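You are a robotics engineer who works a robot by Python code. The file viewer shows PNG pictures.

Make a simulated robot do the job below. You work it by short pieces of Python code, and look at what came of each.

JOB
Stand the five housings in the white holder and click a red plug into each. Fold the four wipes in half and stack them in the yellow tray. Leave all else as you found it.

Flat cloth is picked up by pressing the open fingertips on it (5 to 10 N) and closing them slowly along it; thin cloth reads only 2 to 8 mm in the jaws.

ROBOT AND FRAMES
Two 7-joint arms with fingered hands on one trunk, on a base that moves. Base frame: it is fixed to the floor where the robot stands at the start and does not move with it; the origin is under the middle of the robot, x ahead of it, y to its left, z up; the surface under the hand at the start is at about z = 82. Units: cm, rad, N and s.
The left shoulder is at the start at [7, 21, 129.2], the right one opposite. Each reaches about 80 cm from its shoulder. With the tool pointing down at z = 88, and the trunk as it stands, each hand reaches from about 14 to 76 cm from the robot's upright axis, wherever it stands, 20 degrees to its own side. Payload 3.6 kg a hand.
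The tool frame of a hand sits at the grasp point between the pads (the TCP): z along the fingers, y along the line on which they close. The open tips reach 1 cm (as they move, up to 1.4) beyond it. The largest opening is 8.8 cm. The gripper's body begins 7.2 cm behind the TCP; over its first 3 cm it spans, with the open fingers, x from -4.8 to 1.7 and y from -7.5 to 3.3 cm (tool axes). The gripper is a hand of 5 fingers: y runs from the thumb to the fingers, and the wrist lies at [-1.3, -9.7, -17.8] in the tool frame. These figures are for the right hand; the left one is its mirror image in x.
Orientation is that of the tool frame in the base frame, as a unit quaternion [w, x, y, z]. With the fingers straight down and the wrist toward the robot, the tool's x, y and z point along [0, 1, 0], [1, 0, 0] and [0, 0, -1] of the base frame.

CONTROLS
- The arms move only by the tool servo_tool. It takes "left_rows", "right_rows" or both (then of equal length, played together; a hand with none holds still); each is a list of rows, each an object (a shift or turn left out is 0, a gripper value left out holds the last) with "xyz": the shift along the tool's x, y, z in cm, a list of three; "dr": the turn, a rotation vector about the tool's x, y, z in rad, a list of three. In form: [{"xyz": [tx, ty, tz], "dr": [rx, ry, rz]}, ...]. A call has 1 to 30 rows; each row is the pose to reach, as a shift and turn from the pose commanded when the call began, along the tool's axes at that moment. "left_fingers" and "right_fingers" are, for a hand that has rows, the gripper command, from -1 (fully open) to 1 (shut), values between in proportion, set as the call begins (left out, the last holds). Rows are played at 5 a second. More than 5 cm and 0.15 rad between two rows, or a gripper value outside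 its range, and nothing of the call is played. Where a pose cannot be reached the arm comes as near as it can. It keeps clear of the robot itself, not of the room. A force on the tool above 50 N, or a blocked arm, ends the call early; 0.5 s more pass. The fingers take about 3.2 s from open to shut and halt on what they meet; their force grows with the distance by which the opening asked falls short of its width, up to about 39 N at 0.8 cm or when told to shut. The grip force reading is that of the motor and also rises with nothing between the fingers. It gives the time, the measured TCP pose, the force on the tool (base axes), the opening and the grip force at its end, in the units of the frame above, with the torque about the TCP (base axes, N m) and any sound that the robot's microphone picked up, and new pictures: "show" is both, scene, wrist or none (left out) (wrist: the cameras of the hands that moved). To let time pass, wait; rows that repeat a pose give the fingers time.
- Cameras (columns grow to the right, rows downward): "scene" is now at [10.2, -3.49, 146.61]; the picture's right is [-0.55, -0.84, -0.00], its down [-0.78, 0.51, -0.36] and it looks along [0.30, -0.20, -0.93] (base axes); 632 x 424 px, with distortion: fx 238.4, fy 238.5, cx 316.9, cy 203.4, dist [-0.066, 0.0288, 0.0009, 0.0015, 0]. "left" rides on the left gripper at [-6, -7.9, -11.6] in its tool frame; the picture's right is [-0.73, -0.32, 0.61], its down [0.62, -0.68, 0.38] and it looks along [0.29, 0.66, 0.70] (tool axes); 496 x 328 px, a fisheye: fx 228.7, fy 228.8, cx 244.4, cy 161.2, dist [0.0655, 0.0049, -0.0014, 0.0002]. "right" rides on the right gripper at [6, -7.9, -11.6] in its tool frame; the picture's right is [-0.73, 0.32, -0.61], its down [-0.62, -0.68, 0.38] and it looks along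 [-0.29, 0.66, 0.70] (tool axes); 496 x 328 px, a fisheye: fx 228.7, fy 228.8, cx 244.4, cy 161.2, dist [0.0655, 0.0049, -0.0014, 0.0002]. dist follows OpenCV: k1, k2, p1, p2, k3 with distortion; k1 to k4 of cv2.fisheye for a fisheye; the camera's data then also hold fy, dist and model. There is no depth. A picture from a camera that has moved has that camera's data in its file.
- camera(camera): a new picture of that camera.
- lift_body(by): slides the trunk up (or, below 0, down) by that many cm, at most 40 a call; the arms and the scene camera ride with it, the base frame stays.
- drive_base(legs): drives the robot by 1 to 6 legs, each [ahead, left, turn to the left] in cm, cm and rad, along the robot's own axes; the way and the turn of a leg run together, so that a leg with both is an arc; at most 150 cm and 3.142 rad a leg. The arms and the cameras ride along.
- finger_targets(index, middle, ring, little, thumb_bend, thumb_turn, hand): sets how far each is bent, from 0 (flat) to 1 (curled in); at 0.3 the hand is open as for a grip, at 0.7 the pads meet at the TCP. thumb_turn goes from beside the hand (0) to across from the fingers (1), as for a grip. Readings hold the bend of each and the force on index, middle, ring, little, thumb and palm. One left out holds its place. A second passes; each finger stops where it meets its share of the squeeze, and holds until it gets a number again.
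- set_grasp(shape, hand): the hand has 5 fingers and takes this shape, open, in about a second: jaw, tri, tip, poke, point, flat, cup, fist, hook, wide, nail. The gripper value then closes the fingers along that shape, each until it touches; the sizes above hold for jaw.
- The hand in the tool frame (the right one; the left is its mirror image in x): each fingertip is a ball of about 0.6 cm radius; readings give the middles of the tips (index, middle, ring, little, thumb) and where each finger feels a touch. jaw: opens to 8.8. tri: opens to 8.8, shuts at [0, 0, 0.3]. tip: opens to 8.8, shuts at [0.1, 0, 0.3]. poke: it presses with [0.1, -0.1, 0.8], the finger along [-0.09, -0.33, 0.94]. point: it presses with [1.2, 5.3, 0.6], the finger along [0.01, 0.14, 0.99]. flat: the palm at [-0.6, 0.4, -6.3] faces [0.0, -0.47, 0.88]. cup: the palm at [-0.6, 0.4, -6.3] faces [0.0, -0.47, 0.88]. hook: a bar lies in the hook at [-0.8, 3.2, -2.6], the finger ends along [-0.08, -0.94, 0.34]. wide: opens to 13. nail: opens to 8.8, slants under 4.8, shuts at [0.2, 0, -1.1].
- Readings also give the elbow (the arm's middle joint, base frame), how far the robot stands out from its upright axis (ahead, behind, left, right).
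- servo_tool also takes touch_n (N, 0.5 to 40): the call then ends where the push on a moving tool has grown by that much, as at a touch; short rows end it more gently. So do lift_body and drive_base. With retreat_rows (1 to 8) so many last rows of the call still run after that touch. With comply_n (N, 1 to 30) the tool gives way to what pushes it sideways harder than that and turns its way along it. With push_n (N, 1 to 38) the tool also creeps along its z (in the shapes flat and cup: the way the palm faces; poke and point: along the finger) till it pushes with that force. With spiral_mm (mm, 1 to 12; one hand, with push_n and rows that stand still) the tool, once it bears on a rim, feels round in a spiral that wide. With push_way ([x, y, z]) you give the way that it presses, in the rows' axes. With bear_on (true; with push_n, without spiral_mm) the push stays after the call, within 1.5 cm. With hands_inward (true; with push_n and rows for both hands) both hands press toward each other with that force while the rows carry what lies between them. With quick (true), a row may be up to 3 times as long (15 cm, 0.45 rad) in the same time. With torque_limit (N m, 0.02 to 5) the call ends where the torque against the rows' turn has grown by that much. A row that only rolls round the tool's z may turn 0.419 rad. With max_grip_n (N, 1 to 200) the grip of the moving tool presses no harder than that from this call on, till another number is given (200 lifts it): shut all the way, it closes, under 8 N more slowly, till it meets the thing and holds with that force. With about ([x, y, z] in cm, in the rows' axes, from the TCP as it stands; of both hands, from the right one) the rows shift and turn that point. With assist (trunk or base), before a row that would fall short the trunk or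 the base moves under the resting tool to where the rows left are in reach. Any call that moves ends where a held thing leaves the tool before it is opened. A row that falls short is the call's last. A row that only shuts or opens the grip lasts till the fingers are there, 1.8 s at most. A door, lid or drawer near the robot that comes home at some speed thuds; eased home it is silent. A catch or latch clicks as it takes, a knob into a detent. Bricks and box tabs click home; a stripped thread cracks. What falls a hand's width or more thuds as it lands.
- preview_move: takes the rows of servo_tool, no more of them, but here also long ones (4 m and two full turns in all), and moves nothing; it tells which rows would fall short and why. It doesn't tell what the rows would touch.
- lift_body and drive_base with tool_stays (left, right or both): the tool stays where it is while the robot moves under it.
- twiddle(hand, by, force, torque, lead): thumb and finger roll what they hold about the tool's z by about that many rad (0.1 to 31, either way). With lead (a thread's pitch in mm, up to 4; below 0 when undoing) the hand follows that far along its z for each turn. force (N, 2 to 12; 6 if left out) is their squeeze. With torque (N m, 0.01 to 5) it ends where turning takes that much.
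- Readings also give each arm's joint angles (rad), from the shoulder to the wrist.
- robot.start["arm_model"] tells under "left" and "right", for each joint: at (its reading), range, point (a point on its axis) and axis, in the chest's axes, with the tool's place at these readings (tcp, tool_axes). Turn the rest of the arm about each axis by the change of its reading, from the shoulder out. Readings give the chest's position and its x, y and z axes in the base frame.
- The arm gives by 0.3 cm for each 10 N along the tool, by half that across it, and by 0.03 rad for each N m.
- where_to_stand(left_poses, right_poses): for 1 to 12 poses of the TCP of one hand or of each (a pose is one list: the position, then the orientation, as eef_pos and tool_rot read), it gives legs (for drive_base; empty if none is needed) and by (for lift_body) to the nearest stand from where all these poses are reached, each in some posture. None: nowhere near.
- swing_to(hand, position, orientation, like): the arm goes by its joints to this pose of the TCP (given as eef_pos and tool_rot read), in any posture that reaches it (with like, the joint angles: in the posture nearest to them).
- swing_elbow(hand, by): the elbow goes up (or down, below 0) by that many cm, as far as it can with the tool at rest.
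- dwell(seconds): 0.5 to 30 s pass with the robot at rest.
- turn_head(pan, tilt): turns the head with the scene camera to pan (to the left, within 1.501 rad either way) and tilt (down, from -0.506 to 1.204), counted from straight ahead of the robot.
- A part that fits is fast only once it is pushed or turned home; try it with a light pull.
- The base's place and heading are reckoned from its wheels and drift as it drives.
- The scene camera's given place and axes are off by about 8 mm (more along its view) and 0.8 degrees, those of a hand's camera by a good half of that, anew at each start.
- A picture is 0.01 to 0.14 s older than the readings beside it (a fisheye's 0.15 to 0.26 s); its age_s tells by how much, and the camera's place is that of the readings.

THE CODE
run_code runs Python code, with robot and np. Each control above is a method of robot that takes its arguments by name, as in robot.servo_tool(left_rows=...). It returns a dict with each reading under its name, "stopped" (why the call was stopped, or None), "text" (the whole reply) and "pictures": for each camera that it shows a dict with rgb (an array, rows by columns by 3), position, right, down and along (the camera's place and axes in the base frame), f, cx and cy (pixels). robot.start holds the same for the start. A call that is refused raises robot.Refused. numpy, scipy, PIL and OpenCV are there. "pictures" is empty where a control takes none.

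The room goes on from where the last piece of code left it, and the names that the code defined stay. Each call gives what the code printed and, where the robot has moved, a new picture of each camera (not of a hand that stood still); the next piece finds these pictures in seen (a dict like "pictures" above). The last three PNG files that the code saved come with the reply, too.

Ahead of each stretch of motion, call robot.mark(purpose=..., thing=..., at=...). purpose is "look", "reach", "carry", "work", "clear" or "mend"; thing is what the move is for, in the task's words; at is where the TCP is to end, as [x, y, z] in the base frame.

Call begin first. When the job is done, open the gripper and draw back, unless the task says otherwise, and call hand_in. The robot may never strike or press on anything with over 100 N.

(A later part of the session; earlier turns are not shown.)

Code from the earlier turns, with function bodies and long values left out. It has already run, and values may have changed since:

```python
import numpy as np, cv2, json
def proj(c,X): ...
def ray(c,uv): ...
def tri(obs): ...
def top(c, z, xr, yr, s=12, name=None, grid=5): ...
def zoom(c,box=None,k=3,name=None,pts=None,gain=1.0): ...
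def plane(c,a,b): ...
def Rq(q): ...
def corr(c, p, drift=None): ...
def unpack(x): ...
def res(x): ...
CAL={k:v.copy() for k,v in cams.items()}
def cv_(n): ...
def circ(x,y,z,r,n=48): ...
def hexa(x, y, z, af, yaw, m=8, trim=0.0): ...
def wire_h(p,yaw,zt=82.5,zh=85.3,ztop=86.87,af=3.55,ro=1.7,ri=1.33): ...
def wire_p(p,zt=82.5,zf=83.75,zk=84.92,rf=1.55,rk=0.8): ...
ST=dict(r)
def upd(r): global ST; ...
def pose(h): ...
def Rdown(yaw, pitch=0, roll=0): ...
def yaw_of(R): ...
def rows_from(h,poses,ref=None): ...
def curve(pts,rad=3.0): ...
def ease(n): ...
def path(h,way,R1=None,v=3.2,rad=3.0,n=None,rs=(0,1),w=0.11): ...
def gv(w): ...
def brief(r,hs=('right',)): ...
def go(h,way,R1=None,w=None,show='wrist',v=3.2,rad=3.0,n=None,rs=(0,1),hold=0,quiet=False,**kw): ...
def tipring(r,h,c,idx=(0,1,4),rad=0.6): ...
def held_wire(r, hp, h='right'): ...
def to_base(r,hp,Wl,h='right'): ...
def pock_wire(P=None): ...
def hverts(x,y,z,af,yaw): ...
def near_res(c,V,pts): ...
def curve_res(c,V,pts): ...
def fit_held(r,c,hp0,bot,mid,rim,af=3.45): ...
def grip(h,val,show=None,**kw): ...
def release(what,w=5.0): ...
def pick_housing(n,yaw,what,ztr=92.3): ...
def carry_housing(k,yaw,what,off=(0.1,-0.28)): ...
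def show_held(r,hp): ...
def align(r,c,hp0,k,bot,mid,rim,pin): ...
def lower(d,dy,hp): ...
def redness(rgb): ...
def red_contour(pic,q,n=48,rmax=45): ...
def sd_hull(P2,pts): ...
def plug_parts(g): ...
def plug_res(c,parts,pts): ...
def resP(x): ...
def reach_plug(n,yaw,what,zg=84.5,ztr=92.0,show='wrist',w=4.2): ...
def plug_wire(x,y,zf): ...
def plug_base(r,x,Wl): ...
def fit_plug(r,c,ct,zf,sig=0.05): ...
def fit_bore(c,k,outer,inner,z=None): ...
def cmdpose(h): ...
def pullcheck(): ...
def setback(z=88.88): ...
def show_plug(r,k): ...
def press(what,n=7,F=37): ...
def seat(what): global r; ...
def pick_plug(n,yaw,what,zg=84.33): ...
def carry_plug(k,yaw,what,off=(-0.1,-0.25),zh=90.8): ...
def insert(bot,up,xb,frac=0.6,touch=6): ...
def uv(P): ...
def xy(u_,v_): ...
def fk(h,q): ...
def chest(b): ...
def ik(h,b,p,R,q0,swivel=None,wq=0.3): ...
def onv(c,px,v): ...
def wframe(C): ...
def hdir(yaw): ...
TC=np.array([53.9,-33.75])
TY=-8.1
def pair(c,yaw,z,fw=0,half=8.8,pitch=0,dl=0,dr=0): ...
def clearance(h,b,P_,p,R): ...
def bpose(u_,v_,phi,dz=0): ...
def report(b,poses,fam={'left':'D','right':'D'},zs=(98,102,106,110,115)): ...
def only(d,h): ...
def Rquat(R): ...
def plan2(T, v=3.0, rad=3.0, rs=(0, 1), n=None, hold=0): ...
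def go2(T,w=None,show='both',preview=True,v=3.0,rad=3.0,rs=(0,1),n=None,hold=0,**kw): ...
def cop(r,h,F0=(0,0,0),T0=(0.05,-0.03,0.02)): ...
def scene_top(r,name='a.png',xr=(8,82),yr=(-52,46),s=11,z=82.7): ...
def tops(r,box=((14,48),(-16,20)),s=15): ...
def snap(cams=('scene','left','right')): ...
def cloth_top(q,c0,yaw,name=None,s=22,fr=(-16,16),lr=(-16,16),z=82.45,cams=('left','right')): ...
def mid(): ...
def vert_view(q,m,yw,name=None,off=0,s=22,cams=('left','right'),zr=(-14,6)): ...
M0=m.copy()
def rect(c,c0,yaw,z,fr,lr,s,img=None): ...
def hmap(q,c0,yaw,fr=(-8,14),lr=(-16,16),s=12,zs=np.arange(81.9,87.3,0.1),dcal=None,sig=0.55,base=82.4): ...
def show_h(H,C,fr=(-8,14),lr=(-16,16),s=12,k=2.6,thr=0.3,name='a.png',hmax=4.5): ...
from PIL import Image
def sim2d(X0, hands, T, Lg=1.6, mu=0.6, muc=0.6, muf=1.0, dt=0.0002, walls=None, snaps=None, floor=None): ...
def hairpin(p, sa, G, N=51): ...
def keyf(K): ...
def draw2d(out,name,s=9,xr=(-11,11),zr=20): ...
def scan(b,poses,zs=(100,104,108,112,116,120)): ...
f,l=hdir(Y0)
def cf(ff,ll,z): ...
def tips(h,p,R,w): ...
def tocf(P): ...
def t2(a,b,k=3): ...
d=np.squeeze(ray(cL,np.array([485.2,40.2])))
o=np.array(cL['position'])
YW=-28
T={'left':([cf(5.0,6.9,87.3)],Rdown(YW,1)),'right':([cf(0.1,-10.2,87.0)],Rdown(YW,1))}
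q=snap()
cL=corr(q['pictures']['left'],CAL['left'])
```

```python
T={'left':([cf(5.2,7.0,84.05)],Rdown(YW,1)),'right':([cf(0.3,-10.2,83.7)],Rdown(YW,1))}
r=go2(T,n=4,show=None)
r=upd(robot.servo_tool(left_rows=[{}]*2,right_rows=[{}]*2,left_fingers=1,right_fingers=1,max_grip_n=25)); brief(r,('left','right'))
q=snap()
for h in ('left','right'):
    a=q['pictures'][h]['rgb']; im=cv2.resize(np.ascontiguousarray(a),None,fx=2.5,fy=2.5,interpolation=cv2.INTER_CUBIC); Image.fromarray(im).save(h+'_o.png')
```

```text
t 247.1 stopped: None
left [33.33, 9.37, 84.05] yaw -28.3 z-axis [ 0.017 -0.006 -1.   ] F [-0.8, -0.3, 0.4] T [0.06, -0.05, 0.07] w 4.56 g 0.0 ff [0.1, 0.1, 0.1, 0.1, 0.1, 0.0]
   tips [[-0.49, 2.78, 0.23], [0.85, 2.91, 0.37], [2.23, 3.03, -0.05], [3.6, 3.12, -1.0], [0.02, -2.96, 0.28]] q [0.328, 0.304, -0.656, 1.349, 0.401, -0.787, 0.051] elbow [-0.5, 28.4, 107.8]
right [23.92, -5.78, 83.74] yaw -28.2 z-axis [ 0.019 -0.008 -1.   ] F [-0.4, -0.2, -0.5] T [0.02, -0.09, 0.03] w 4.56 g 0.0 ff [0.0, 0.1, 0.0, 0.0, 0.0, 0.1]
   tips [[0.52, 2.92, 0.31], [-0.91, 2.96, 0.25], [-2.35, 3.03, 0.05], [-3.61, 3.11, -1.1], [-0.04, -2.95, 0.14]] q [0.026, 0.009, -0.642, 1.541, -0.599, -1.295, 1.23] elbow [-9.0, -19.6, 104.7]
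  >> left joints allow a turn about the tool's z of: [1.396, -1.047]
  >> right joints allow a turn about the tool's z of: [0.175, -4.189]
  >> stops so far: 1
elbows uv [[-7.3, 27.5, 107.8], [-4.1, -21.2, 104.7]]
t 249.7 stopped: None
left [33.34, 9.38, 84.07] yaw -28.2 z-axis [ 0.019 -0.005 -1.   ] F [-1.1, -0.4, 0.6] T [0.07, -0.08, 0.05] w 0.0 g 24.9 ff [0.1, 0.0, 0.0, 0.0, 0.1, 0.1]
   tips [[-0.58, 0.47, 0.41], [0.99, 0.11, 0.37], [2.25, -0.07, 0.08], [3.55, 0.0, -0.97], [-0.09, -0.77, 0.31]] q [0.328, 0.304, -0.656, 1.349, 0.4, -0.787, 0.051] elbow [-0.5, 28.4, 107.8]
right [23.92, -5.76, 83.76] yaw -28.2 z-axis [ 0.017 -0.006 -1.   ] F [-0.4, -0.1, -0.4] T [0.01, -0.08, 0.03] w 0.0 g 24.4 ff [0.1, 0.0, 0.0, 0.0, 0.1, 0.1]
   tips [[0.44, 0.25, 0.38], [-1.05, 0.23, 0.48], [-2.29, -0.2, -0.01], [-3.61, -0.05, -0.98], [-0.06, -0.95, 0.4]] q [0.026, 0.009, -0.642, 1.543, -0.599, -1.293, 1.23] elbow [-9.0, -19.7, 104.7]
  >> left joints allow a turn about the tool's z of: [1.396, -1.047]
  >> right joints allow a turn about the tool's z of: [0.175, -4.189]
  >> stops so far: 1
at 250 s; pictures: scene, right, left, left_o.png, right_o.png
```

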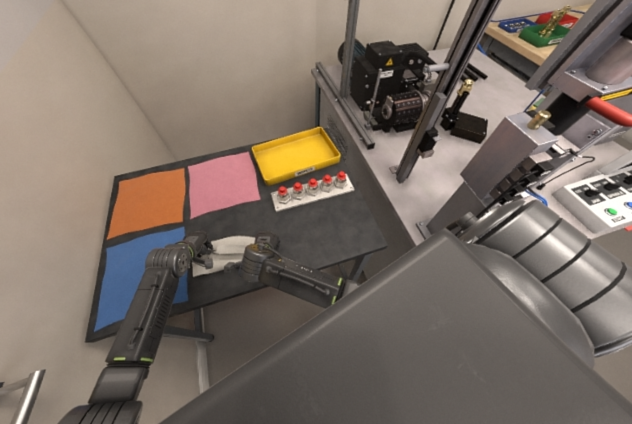

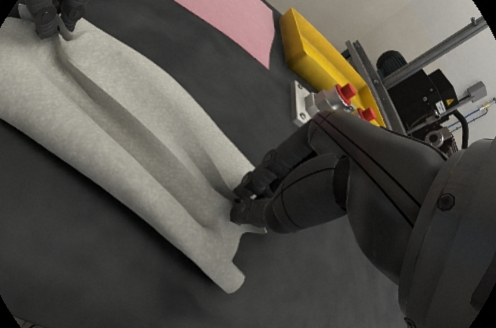

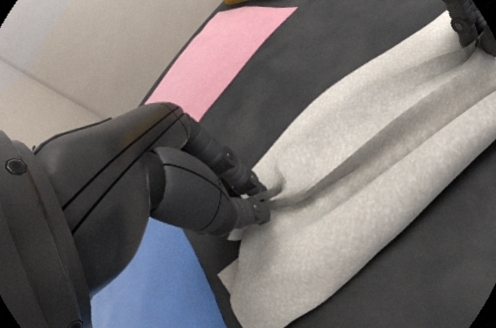

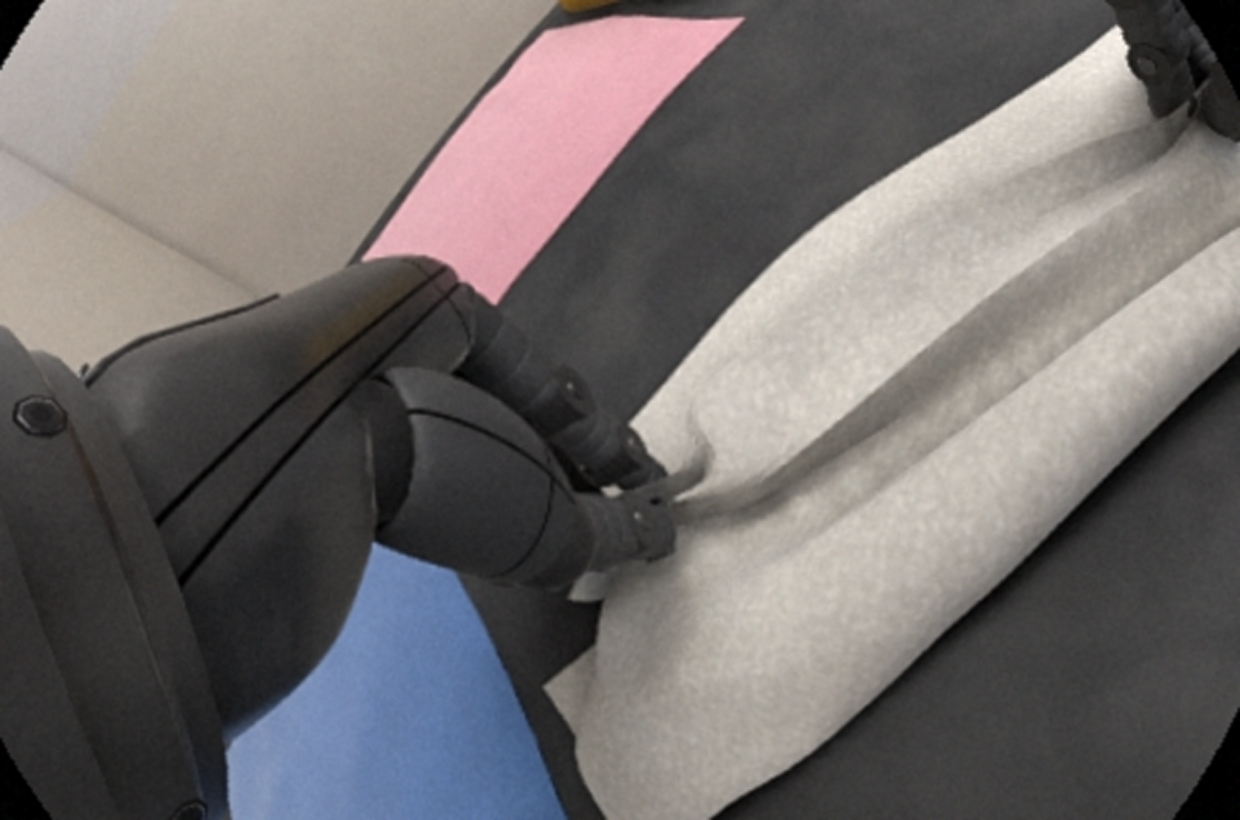

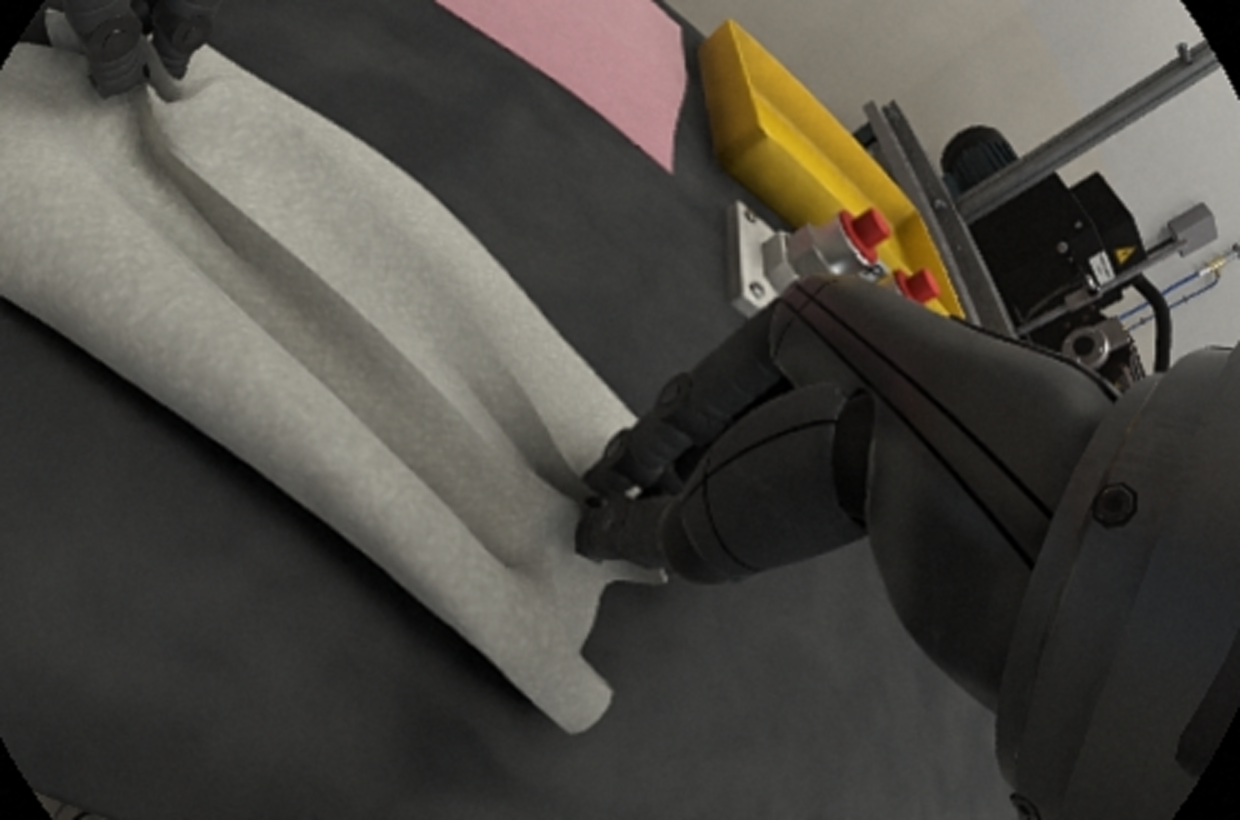

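```python
def pstate():
    m,yw,hf=mid(); pl,Rl=pose('left'); pr,Rr=pose('right')
    pit=lambda R:np.degrees(np.arcsin(R[2,1]))
    yo=lambda R:np.degrees(np.arctan2(R[1,1],R[0,1]))
    return np.array([m[0],m[1],m[2],yw,(pit(Rl)+pit(Rr))/2,hf,(pl[2]-pr[2])/2,yo(Rl)-yw,yo(Rr)-yw])
def ppose(s):
    ff,ll=hdir(s[3])
    return {'left':(np.r_[s[:2]+ll*s[5],s[2]+s[6]],Rdown(s[3]+s[7],s[4])),'right':(np.r_[s[:2]-ll*s[5],s[2]-s[6]],Rdown(s[3]+s[8],s[4]))}
from scipy.interpolate import PchipInterpolator
def pplan(keys,v=2.6,n=None,s0=None,ref=None,hold=0,easing=True):
    # keys: dicts of changes: c,z,yaw,pitch,half,dz,ol,or_
    S=[pstate() if s0 is None else s0]; s00=S[0]
    for k in keys:
        s=S[-1].copy()
        if 'c' in k: s[:2]=k['c']
        for i,nm in ((2,'z'),(3,'yaw'),(4,'pitch'),(5,'half'),(6,'dz'),(7,'ol'),(8,'or_')):
            if nm in k: s[i]=k[nm]
        S.append(s)
    S=np.array(S); D=np.diff(S,axis=0); d=np.sqrt((D[:,:3]**2).sum(1)+(0.4*D[:,3])**2+(0.4*D[:,4])**2+D[:,5]**2+D[:,6]**2)+1e-3; t=np.r_[0,np.cumsum(d)]
    if n is None: n=int(max(2,np.ceil(1.38*t[-1]/v)))
    I=PchipInterpolator(t,S); E=ease(n) if easing else np.arange(1,n+1)/n; st=[I(e*t[-1]) for e in E]; st+=[st[-1]]*hold
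    return {h+'_rows':rows_from(h,[ppose(s)[h] for s in st],None if ref is None else ref[h]) for h in ('left','right')},np.array(st)
def pgo(keys,v=2.6,n=None,w=None,show=None,preview=True,hold=0,ref=None,s0=None,easing=True,**kw):
    a,st=pplan(keys,v,n,s0,ref,hold,easing)
    if preview:
        t=robot.preview_move(**a)['text']
        if not t.startswith('every row is in reach'): print('PREVIEW:',t); raise RuntimeError('short')
    if w is not None:
        for h in ('left','right'): a[h+'_fingers']=gv(w)
    if show: a['show']=show
    r=upd(robot.servo_tool(**a,**kw)); brief2(r); return r
def brief2(r):
    print('t',r.get('clock'),'stopped:',r['stopped'],'| state',pstate().round(1).tolist())
    for h in ('left','right'): print(' ',h,r[h+'_eef_pos'],'F',r[h+'_contact_force'],'T',r[h+'_wrist_torque'],'w',r[h+'_gripper_width'],'g',r[h+'_grasp_force'],'j4 %.2f j6 %.2f'%(r[h+'_joint angles'][3],r[h+'_joint angles'][5]),'elbow uv',uv(np.array([r[h+'_elbow']])).round(1).tolist())
    known=('clock','left','right','trunk travel','stands out','chest axes','head pan','stops so far')
    for l_ in r['text'].split('\n'):
        if l_.strip() and not l_.startswith(known): print('  >>',l_)
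def save3(q,k=2,cams=('left','right','scene')):
    for h in cams:
        a=q['pictures'][h]['rgb']; Image.fromarray(cv2.resize(np.ascontiguousarray(a),None,fx=k,fy=k,interpolation=cv2.INTER_CUBIC)).save(h+'_o.png')
print(pstate())
K=[dict(c=(31,1.5),z=95,yaw=-26,pitch=10,half=9.1),dict(c=(35,1),z=104,yaw=-15,pitch=20,ol=2,or_=2),dict(c=(42,-1),z=108,yaw=0,pitch=22),dict(c=(48.5,-7.5),z=108,yaw=15.7,pitch=20,ol=0,or_=0)]
a,st=pplan(K,v=2.8); print(len(st)); t=robot.preview_move(**a)['text']; print(t[:1500])
```

```text
[ 28.63    1.81   83.915 -31.89    1.071   8.917   0.155   3.736   3.737]
23
every row is in reach
left fingertips at the last pose, as now bent (base frame): [[46.7, 0.9, 107.9], [46.0, 2.4, 107.8], [45.3, 3.5, 108.0], [44.7, 4.7, 109.1], [45.4, 1.1, 107.6]]
right fingertips at the last pose, as now bent (base frame): [[51.3, -15.6, 107.4], [51.8, -17.0, 107.3], [51.5, -18.4, 107.6], [51.7, -19.7, 108.7], [50.4, -16.3, 107.0]]
at 250 s; pictures: scene
```

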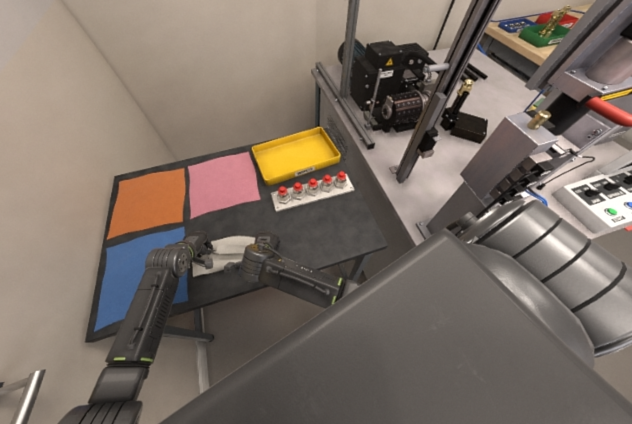

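```python
robot.mark(purpose='carry',thing='white wipe',at=[51.0,-16.3,108.0])
r=pgo(K,v=2.8)
q=snap(); save3(q)
```

```text
t 255.5 stopped: None | state [48.5, -7.5, 107.9, 16.2, 20.1, 9.0, 0.3, -0.6, -0.7]
  left [46.03, 1.15, 108.19] F [-0.6, -0.8, -0.5] T [0.07, -0.07, 0.05] w 0.0 g 24.8 j4 1.36 j6 -1.36 elbow uv [5.1, 18.9, 113.8]
  right [51.06, -16.12, 107.66] F [-0.2, -0.5, -1.8] T [0.14, -0.18, 0.06] w 0.0 g 24.9 j4 1.34 j6 -0.88 elbow uv [16.1, -27.1, 115.0]
  >> robot x, y, heading: [-19.16, -0.53, 0.002]
  >> chest position: [-18.74, -0.24, 135.22]
at 256 s; pictures: scene, right, left, left_o.png, right_o.png, scene_o.png
```

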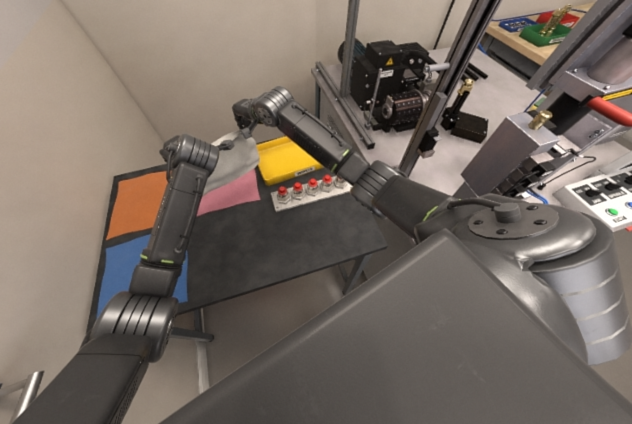

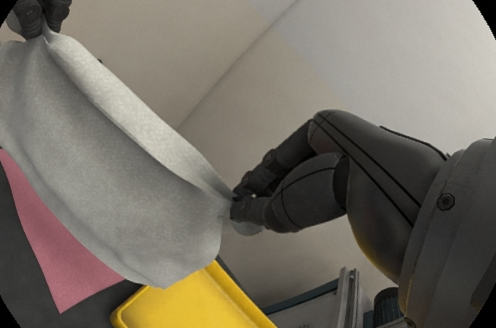

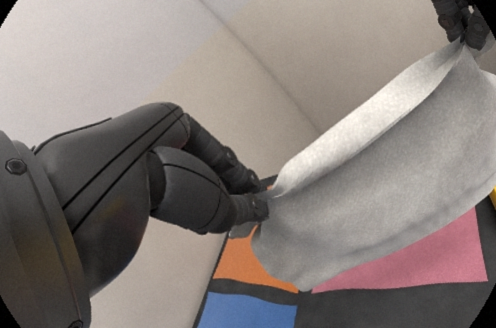

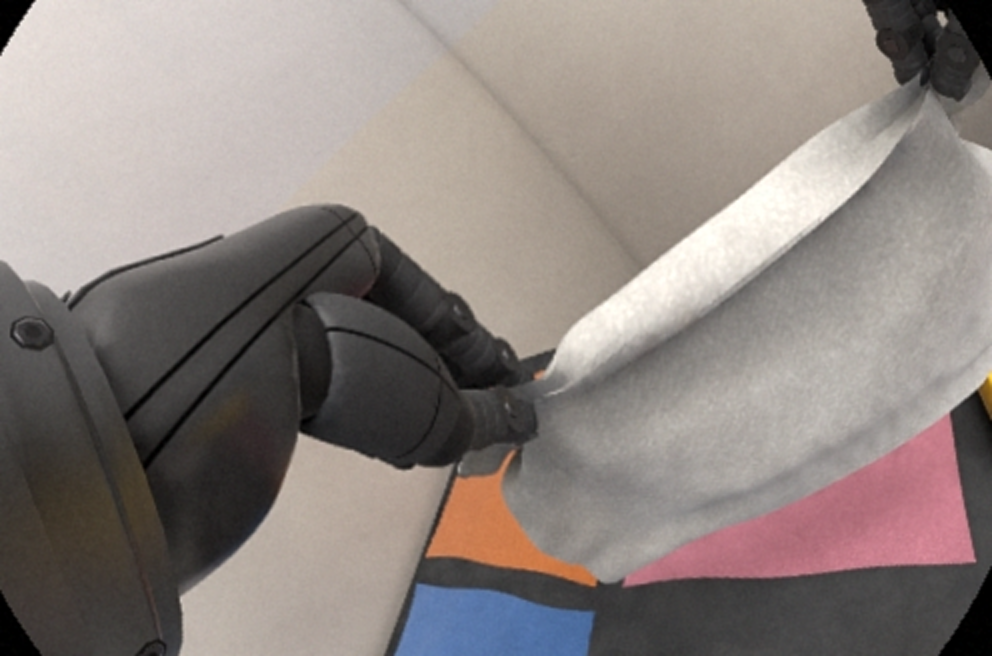

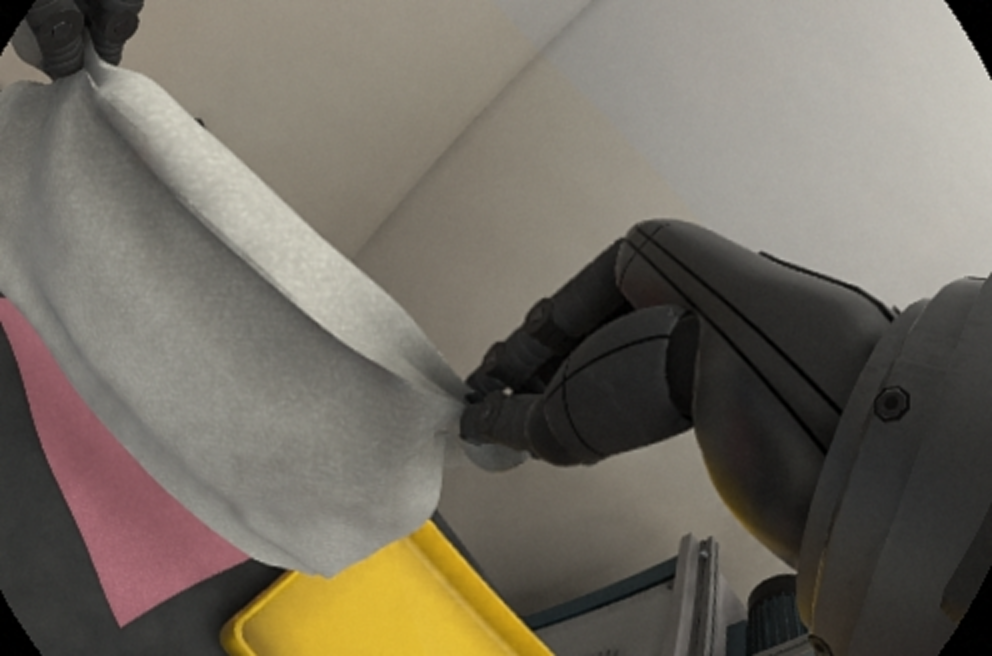

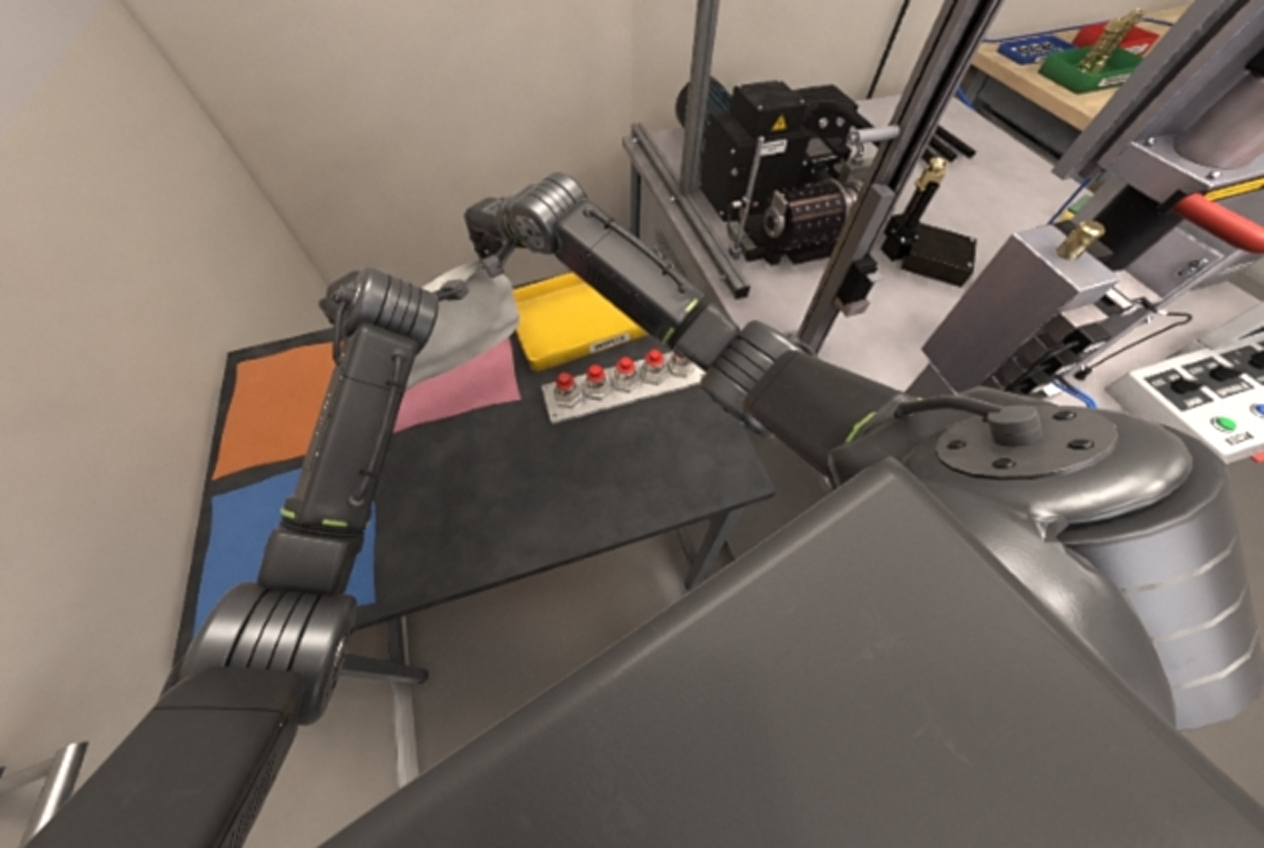

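```python
m,yw,hf=mid()
vert_view(q,m,yw,'a.png',off=0,s=20,zr=(-22,4))
cL=corr(q['pictures']['left'],CAL['left']); cR=corr(q['pictures']['right'],CAL['right']); cS=corr(q['pictures']['scene'],CAL['scene'])
zoom(cS,(180,110,290,220),8,'b.png')
im=vert_view(q,m,yw,None,off=0,s=20,zr=(-22,4),cams=('scene',)); Image.fromarray(im).save('c.png')
```

```text
at 256 s; pictures: a.png, b.png, c.png
```

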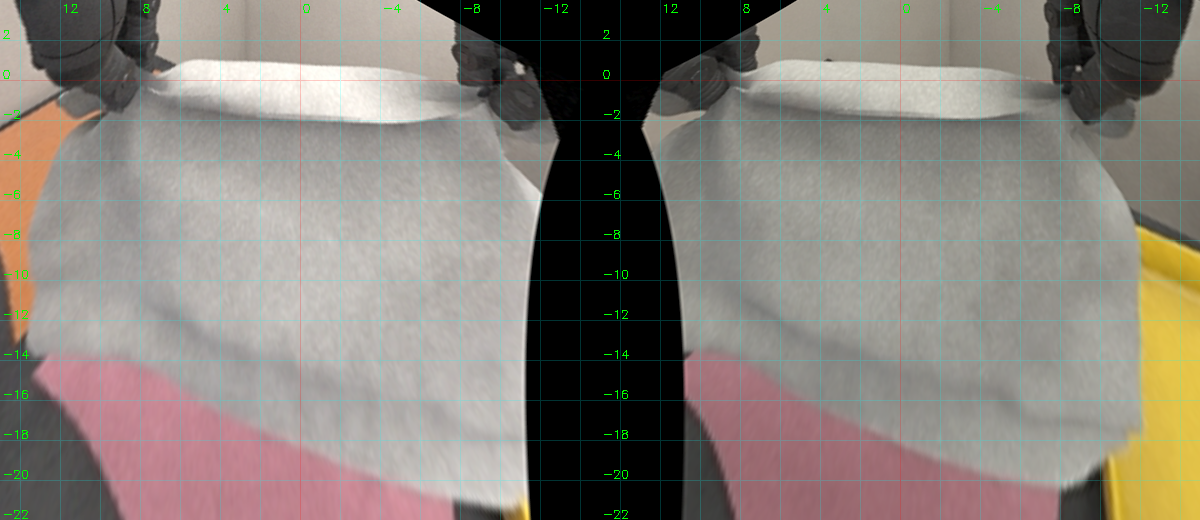

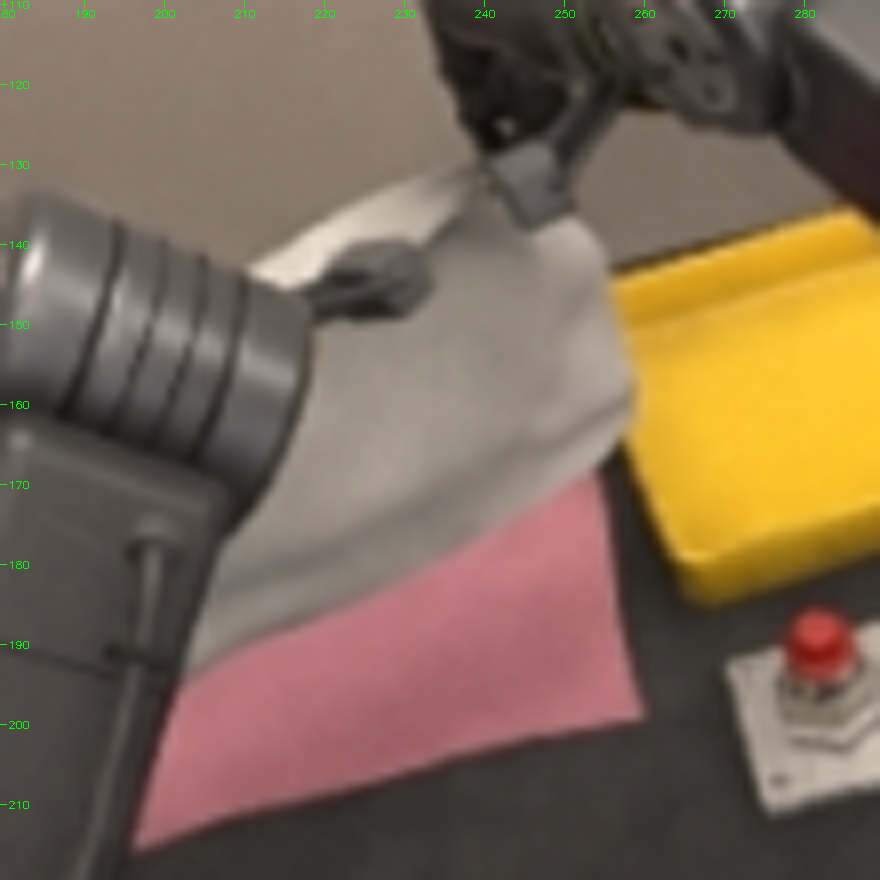

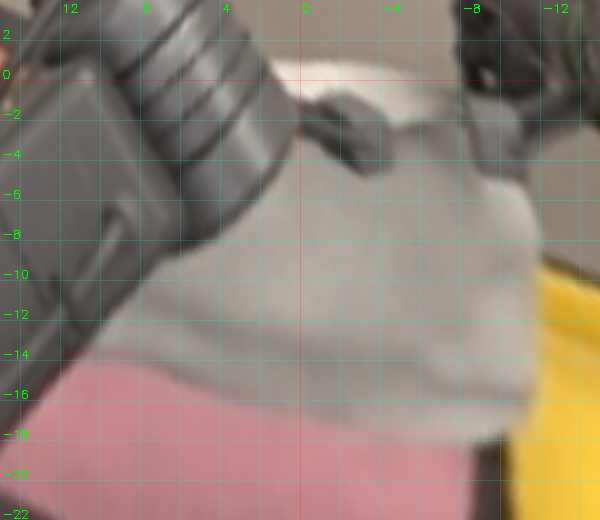

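```python
def vmap(q,m,yw,offs=np.arange(-7,7,0.15),lr=(-14,14),zr=(-21,3),s=10,sig=0.7):
    f_,l_=hdir(yw); cs=[corr(q['pictures'][h],CAL[h]) for h in ('left','right')]; G=[]
    for c in cs:
        g=np.log(c['rgb'].astype(np.float32).mean(2)+8); g=cv2.GaussianBlur(g,(0,0),0.9)-cv2.GaussianBlur(g,(0,0),4); G.append(np.tanh(g/0.025).astype(np.float32))
    L,Z=np.meshgrid(np.arange(lr[1],lr[0],-1/s),np.arange(zr[1],zr[0],-1/s)); B=lambda x:cv2.GaussianBlur(x,(0,0),sig*s); vol=[]
    for o in offs:
        Pw=np.c_[m[None,:2]+o*f_+L.reshape(-1,1)*l_,m[2]+Z.ravel()]; ab=[]
        for c,g in zip(cs,G):
            U=proj(c,Pw).astype(np.float32); ab.append(cv2.remap(g,U[:,0].reshape(L.shape),U[:,1].reshape(L.shape),cv2.INTER_LINEAR))
        a,b=ab; vol.append(B(a*b)/np.sqrt(B(a*a)*B(b*b)+1e-4))
    return np.array(vol),L,Z,offs
vol,L,Z,offs=vmap(q,m,yw)
ims=[]
for l0 in (8,5,2,-1,-4,-7):
    j=np.argmin(np.abs(L[0]-l0)); sl=vol[:,:,j-10:j+10].mean(2).T
    im=cv2.applyColorMap(np.clip(sl/0.6*255,0,255).astype(np.uint8),cv2.COLORMAP_INFERNO)[...,::-1]; im=cv2.resize(im,(14*17,24*17)); im=np.ascontiguousarray(im)
    for x in range(-6,7,2): cv2.line(im,(int((x+7)*17),0),(int((x+7)*17),408),(0,90,90) if x else (0,200,0),1)
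    for z in range(-20,3,2): cv2.line(im,(0,int((3-z)*17)),(238,int((3-z)*17)),(0,90,90),1); cv2.putText(im,str(z),(1,int((3-z)*17)),0,0.35,(255,255,255),1)
    cv2.putText(im,'l=%d'%l0,(180,15),0,0.5,(255,255,255),1); ims.append(im)
Image.fromarray(np.hstack(ims)).save('a.png')
def enh(c,box,k,name,lo=80,g=2.2):
    im=np.ascontiguousarray(c['rgb'][box[1]:box[3],box[0]:box[2]]).astype(np.float32); im=cv2.GaussianBlur(im,(0,0),0.6); im=cv2.resize(im,None,fx=k,fy=k,interpolation=cv2.INTER_CUBIC); Image.fromarray(np.clip((im-lo)*g,0,255).astype(np.uint8)).save(name)
enh(cL,(220,20,496,310),4,'b.png'); enh(cR,(0,10,276,300),4,'c.png',60,2.4)
```

```text
at 256 s; pictures: a.png, b.png, c.png
```

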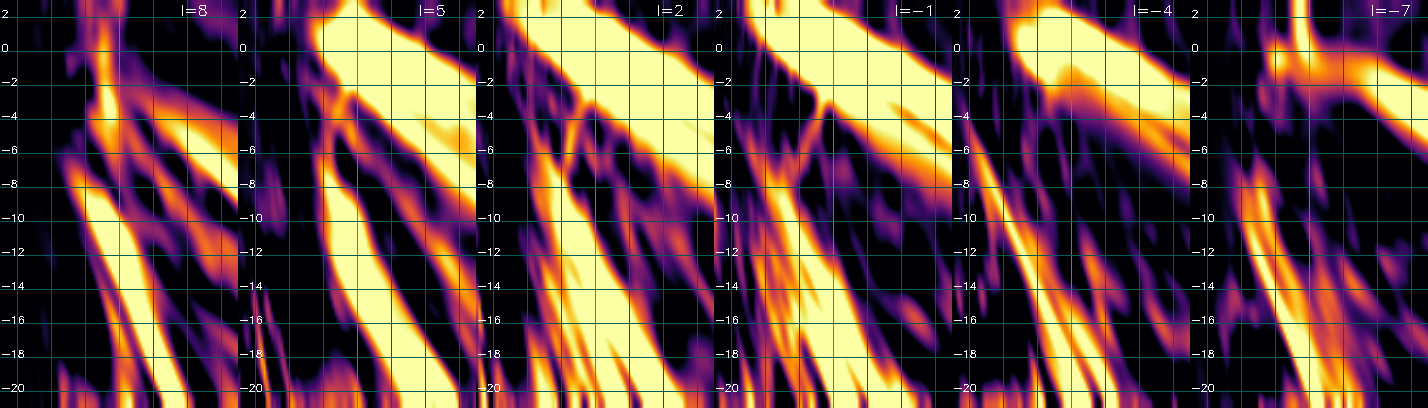

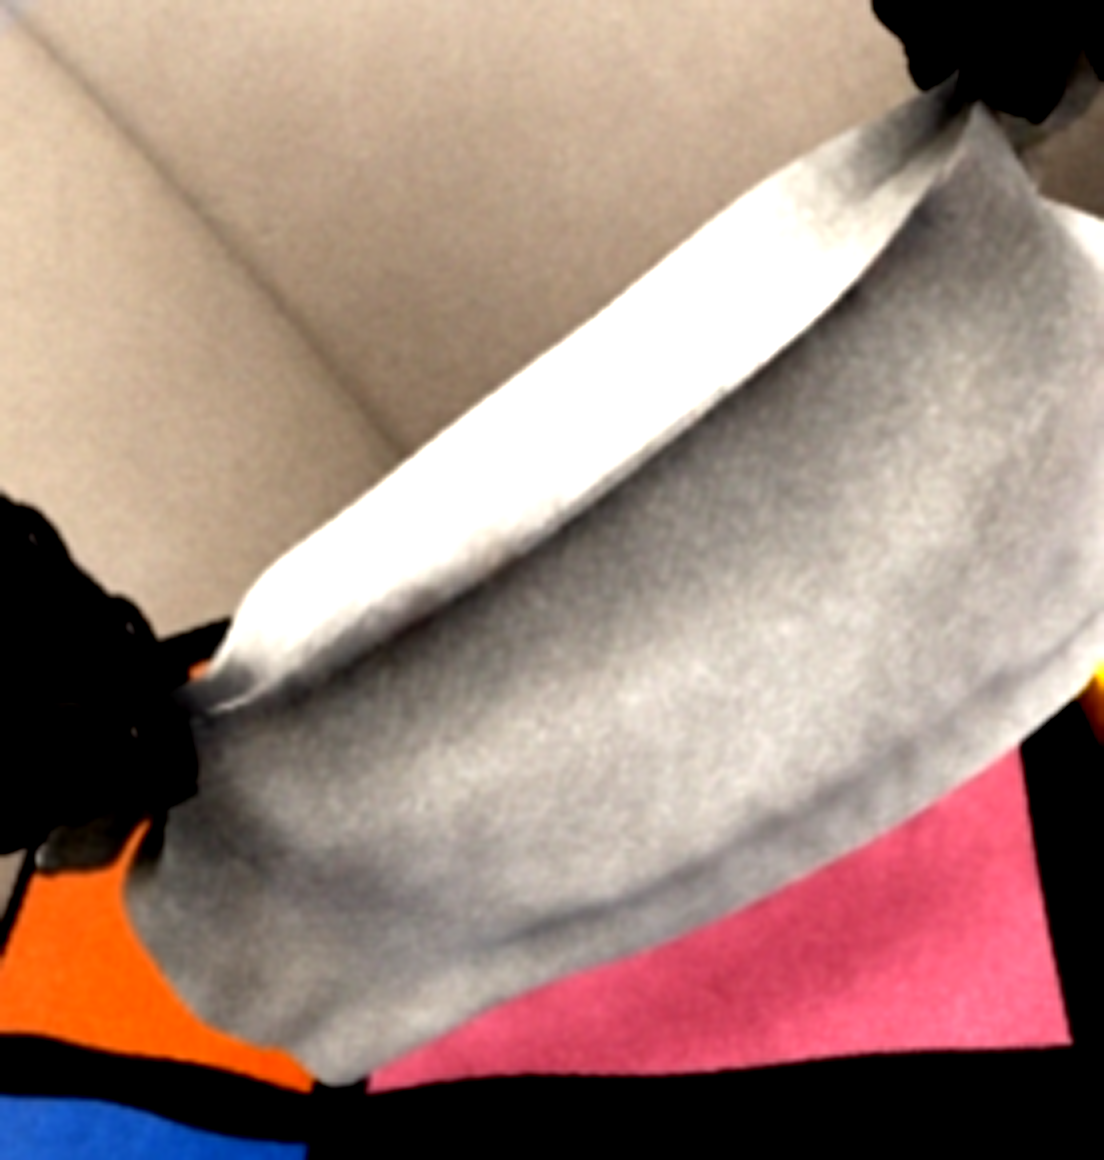

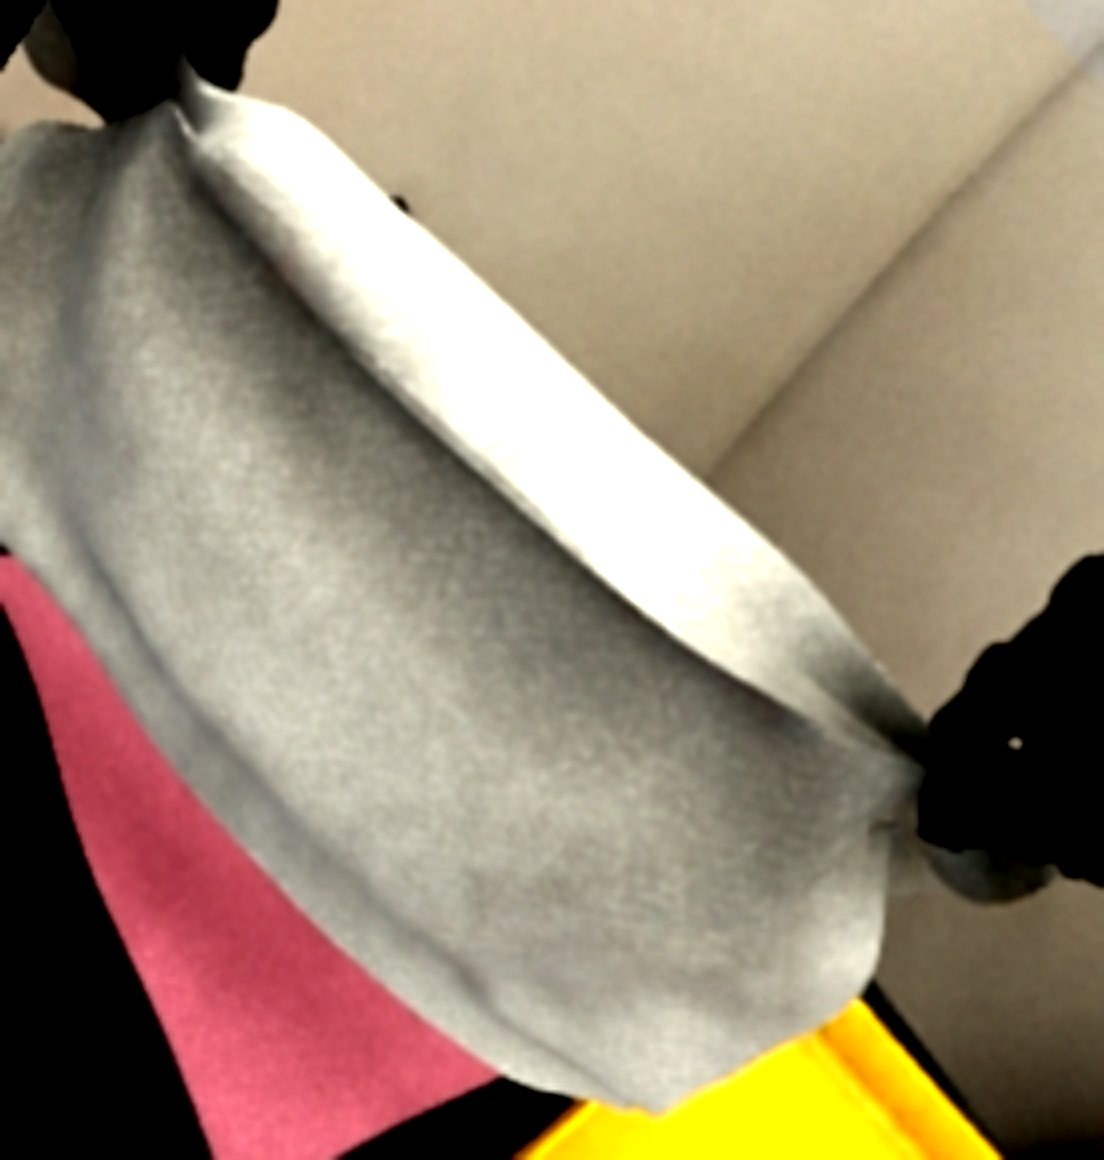

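```python
def leg_to(x,y,th):
    b=ST['robot x, y, heading']; d=np.array([x-b[0],y-b[1]]); c,s=np.cos(b[2]),np.sin(b[2]); d=np.array([c*d[0]+s*d[1],-s*d[0]+c*d[1]]); t=th-b[2]
    V=np.eye(2) if abs(t)<1e-4 else np.array([[np.sin(t),-(1-np.cos(t))],[1-np.cos(t),np.sin(t)]])/t
    a=np.linalg.solve(V,d); return [float(a[0]),float(a[1]),float(t)]
lg=leg_to(0.97,-0.24,-0.415); print(lg)
robot.mark(purpose='carry',thing='white wipe',at=[58.8,-43.3,108.0])
r=upd(robot.drive_base(legs=[lg])); brief2(r)
q=snap(); save3(q)
```

```text
[19.785913521231684, 4.443327538900787, -0.417]
t 258.1 stopped: None | state [60.3, -34.5, 107.8, -8.0, 20.0, 9.0, 0.2, -0.5, -0.1]
  left [61.57, -25.6, 108.07] F [-1.2, 0.1, 0.0] T [-0.01, -0.08, 0.03] w 0.0 g 25.5 j4 1.35 j6 -1.36 elbow uv [32.7, 12.2, 113.8]
  right [59.05, -43.44, 107.57] F [-0.4, 0.0, -1.0] T [0.0, -0.13, 0.01] w 0.0 g 24.9 j4 1.33 j6 -0.88 elbow uv [23.9, -34.4, 115.1]
  >> robot x, y, heading: [1.46, -0.12, -0.419]
  >> chest position: [1.93, -0.3, 135.22]
at 259 s; pictures: scene, right, left, left_o.png, right_o.png, scene_o.png
```

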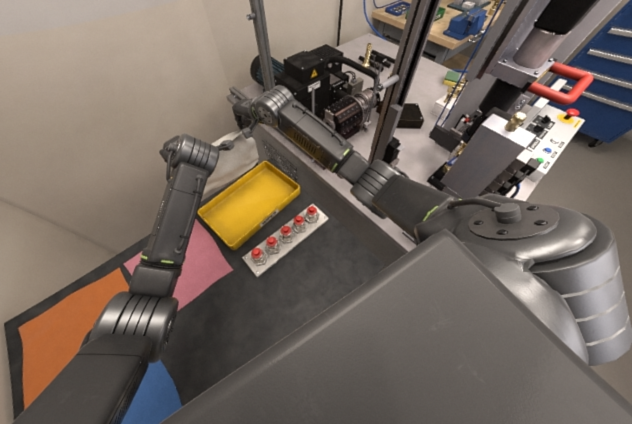

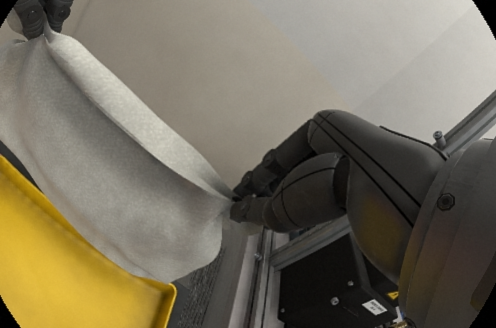

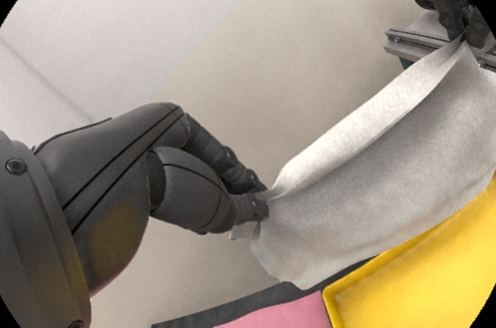

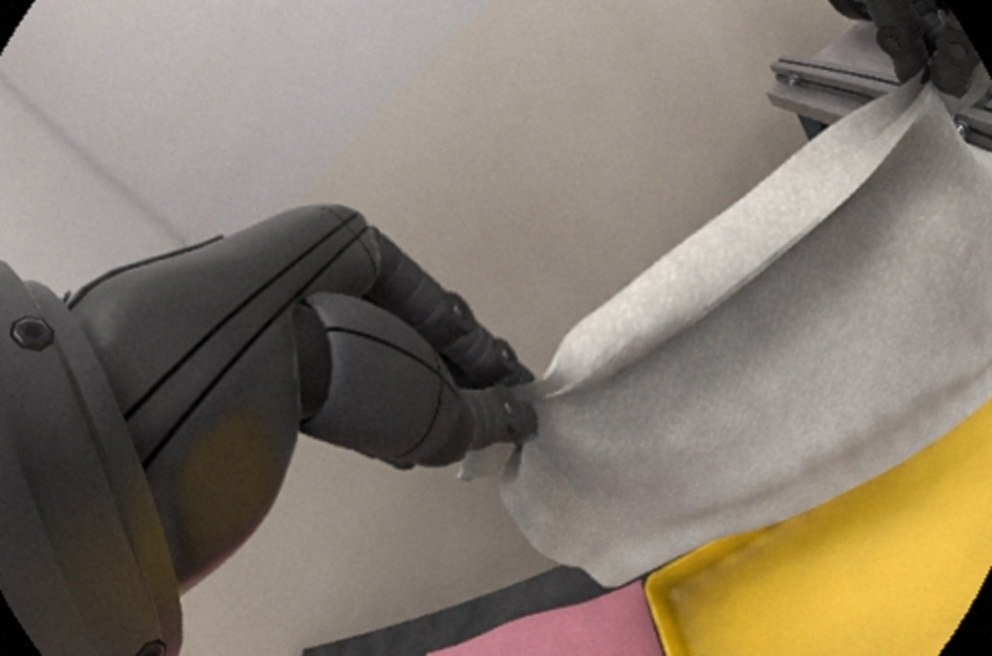

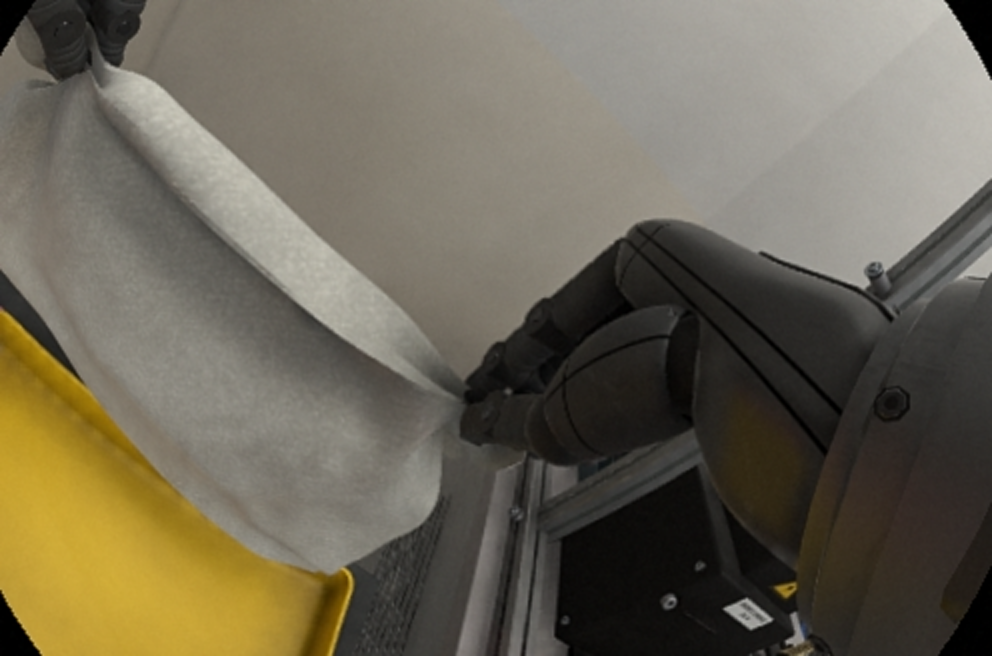

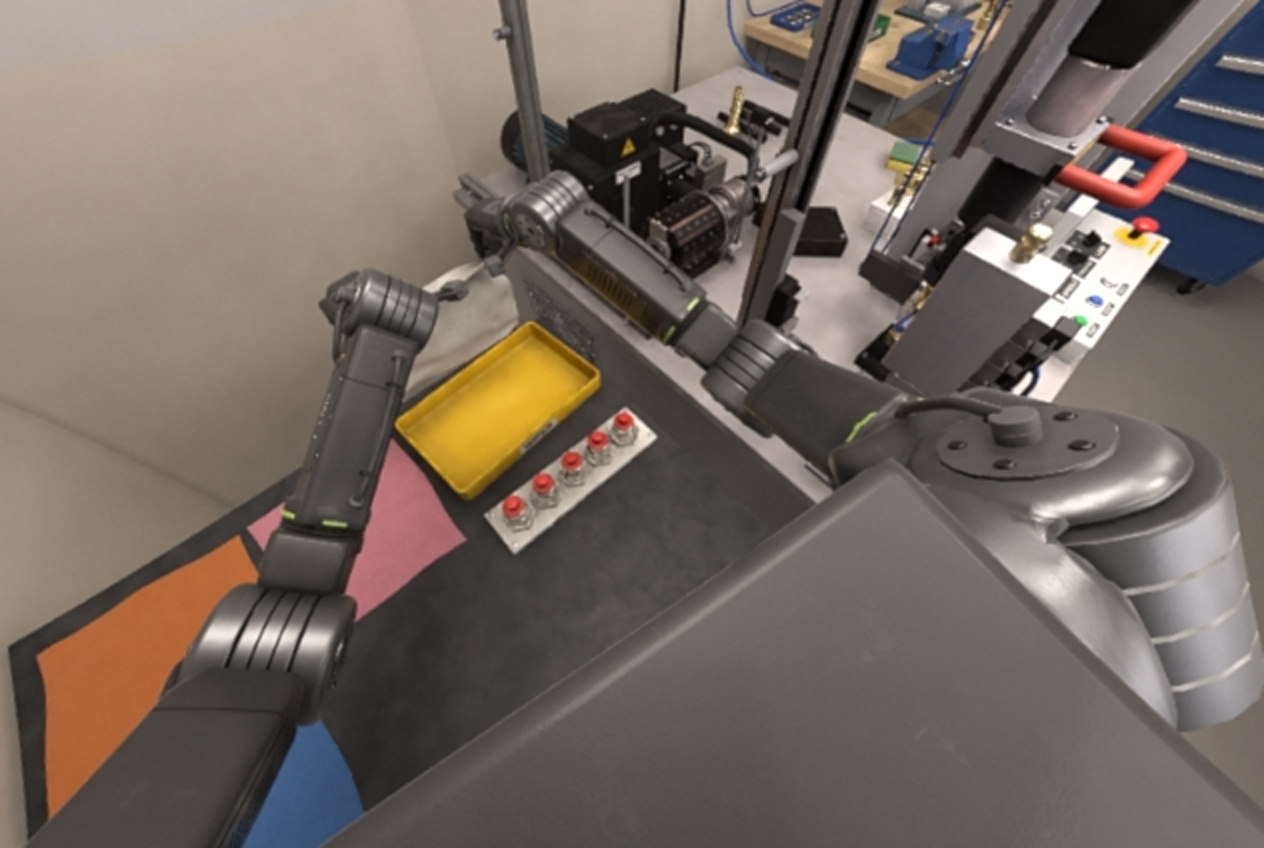

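```python
cloth_top(q,TC,TY,'a.png',s=16,fr=(-14,14),lr=(-19,19),z=86.3,cams=('left','right'))
cloth_top(q,TC,TY,'b.png',s=22,fr=(-14,14),lr=(-19,19),z=86.3,cams=('scene',))
m,yw,hf=mid(); vert_view(q,m,yw,'c.png',off=-1,s=16,zr=(-22,4),cams=('left','right','scene'))
```

```text
at 259 s; pictures: a.png, b.png, c.png
```

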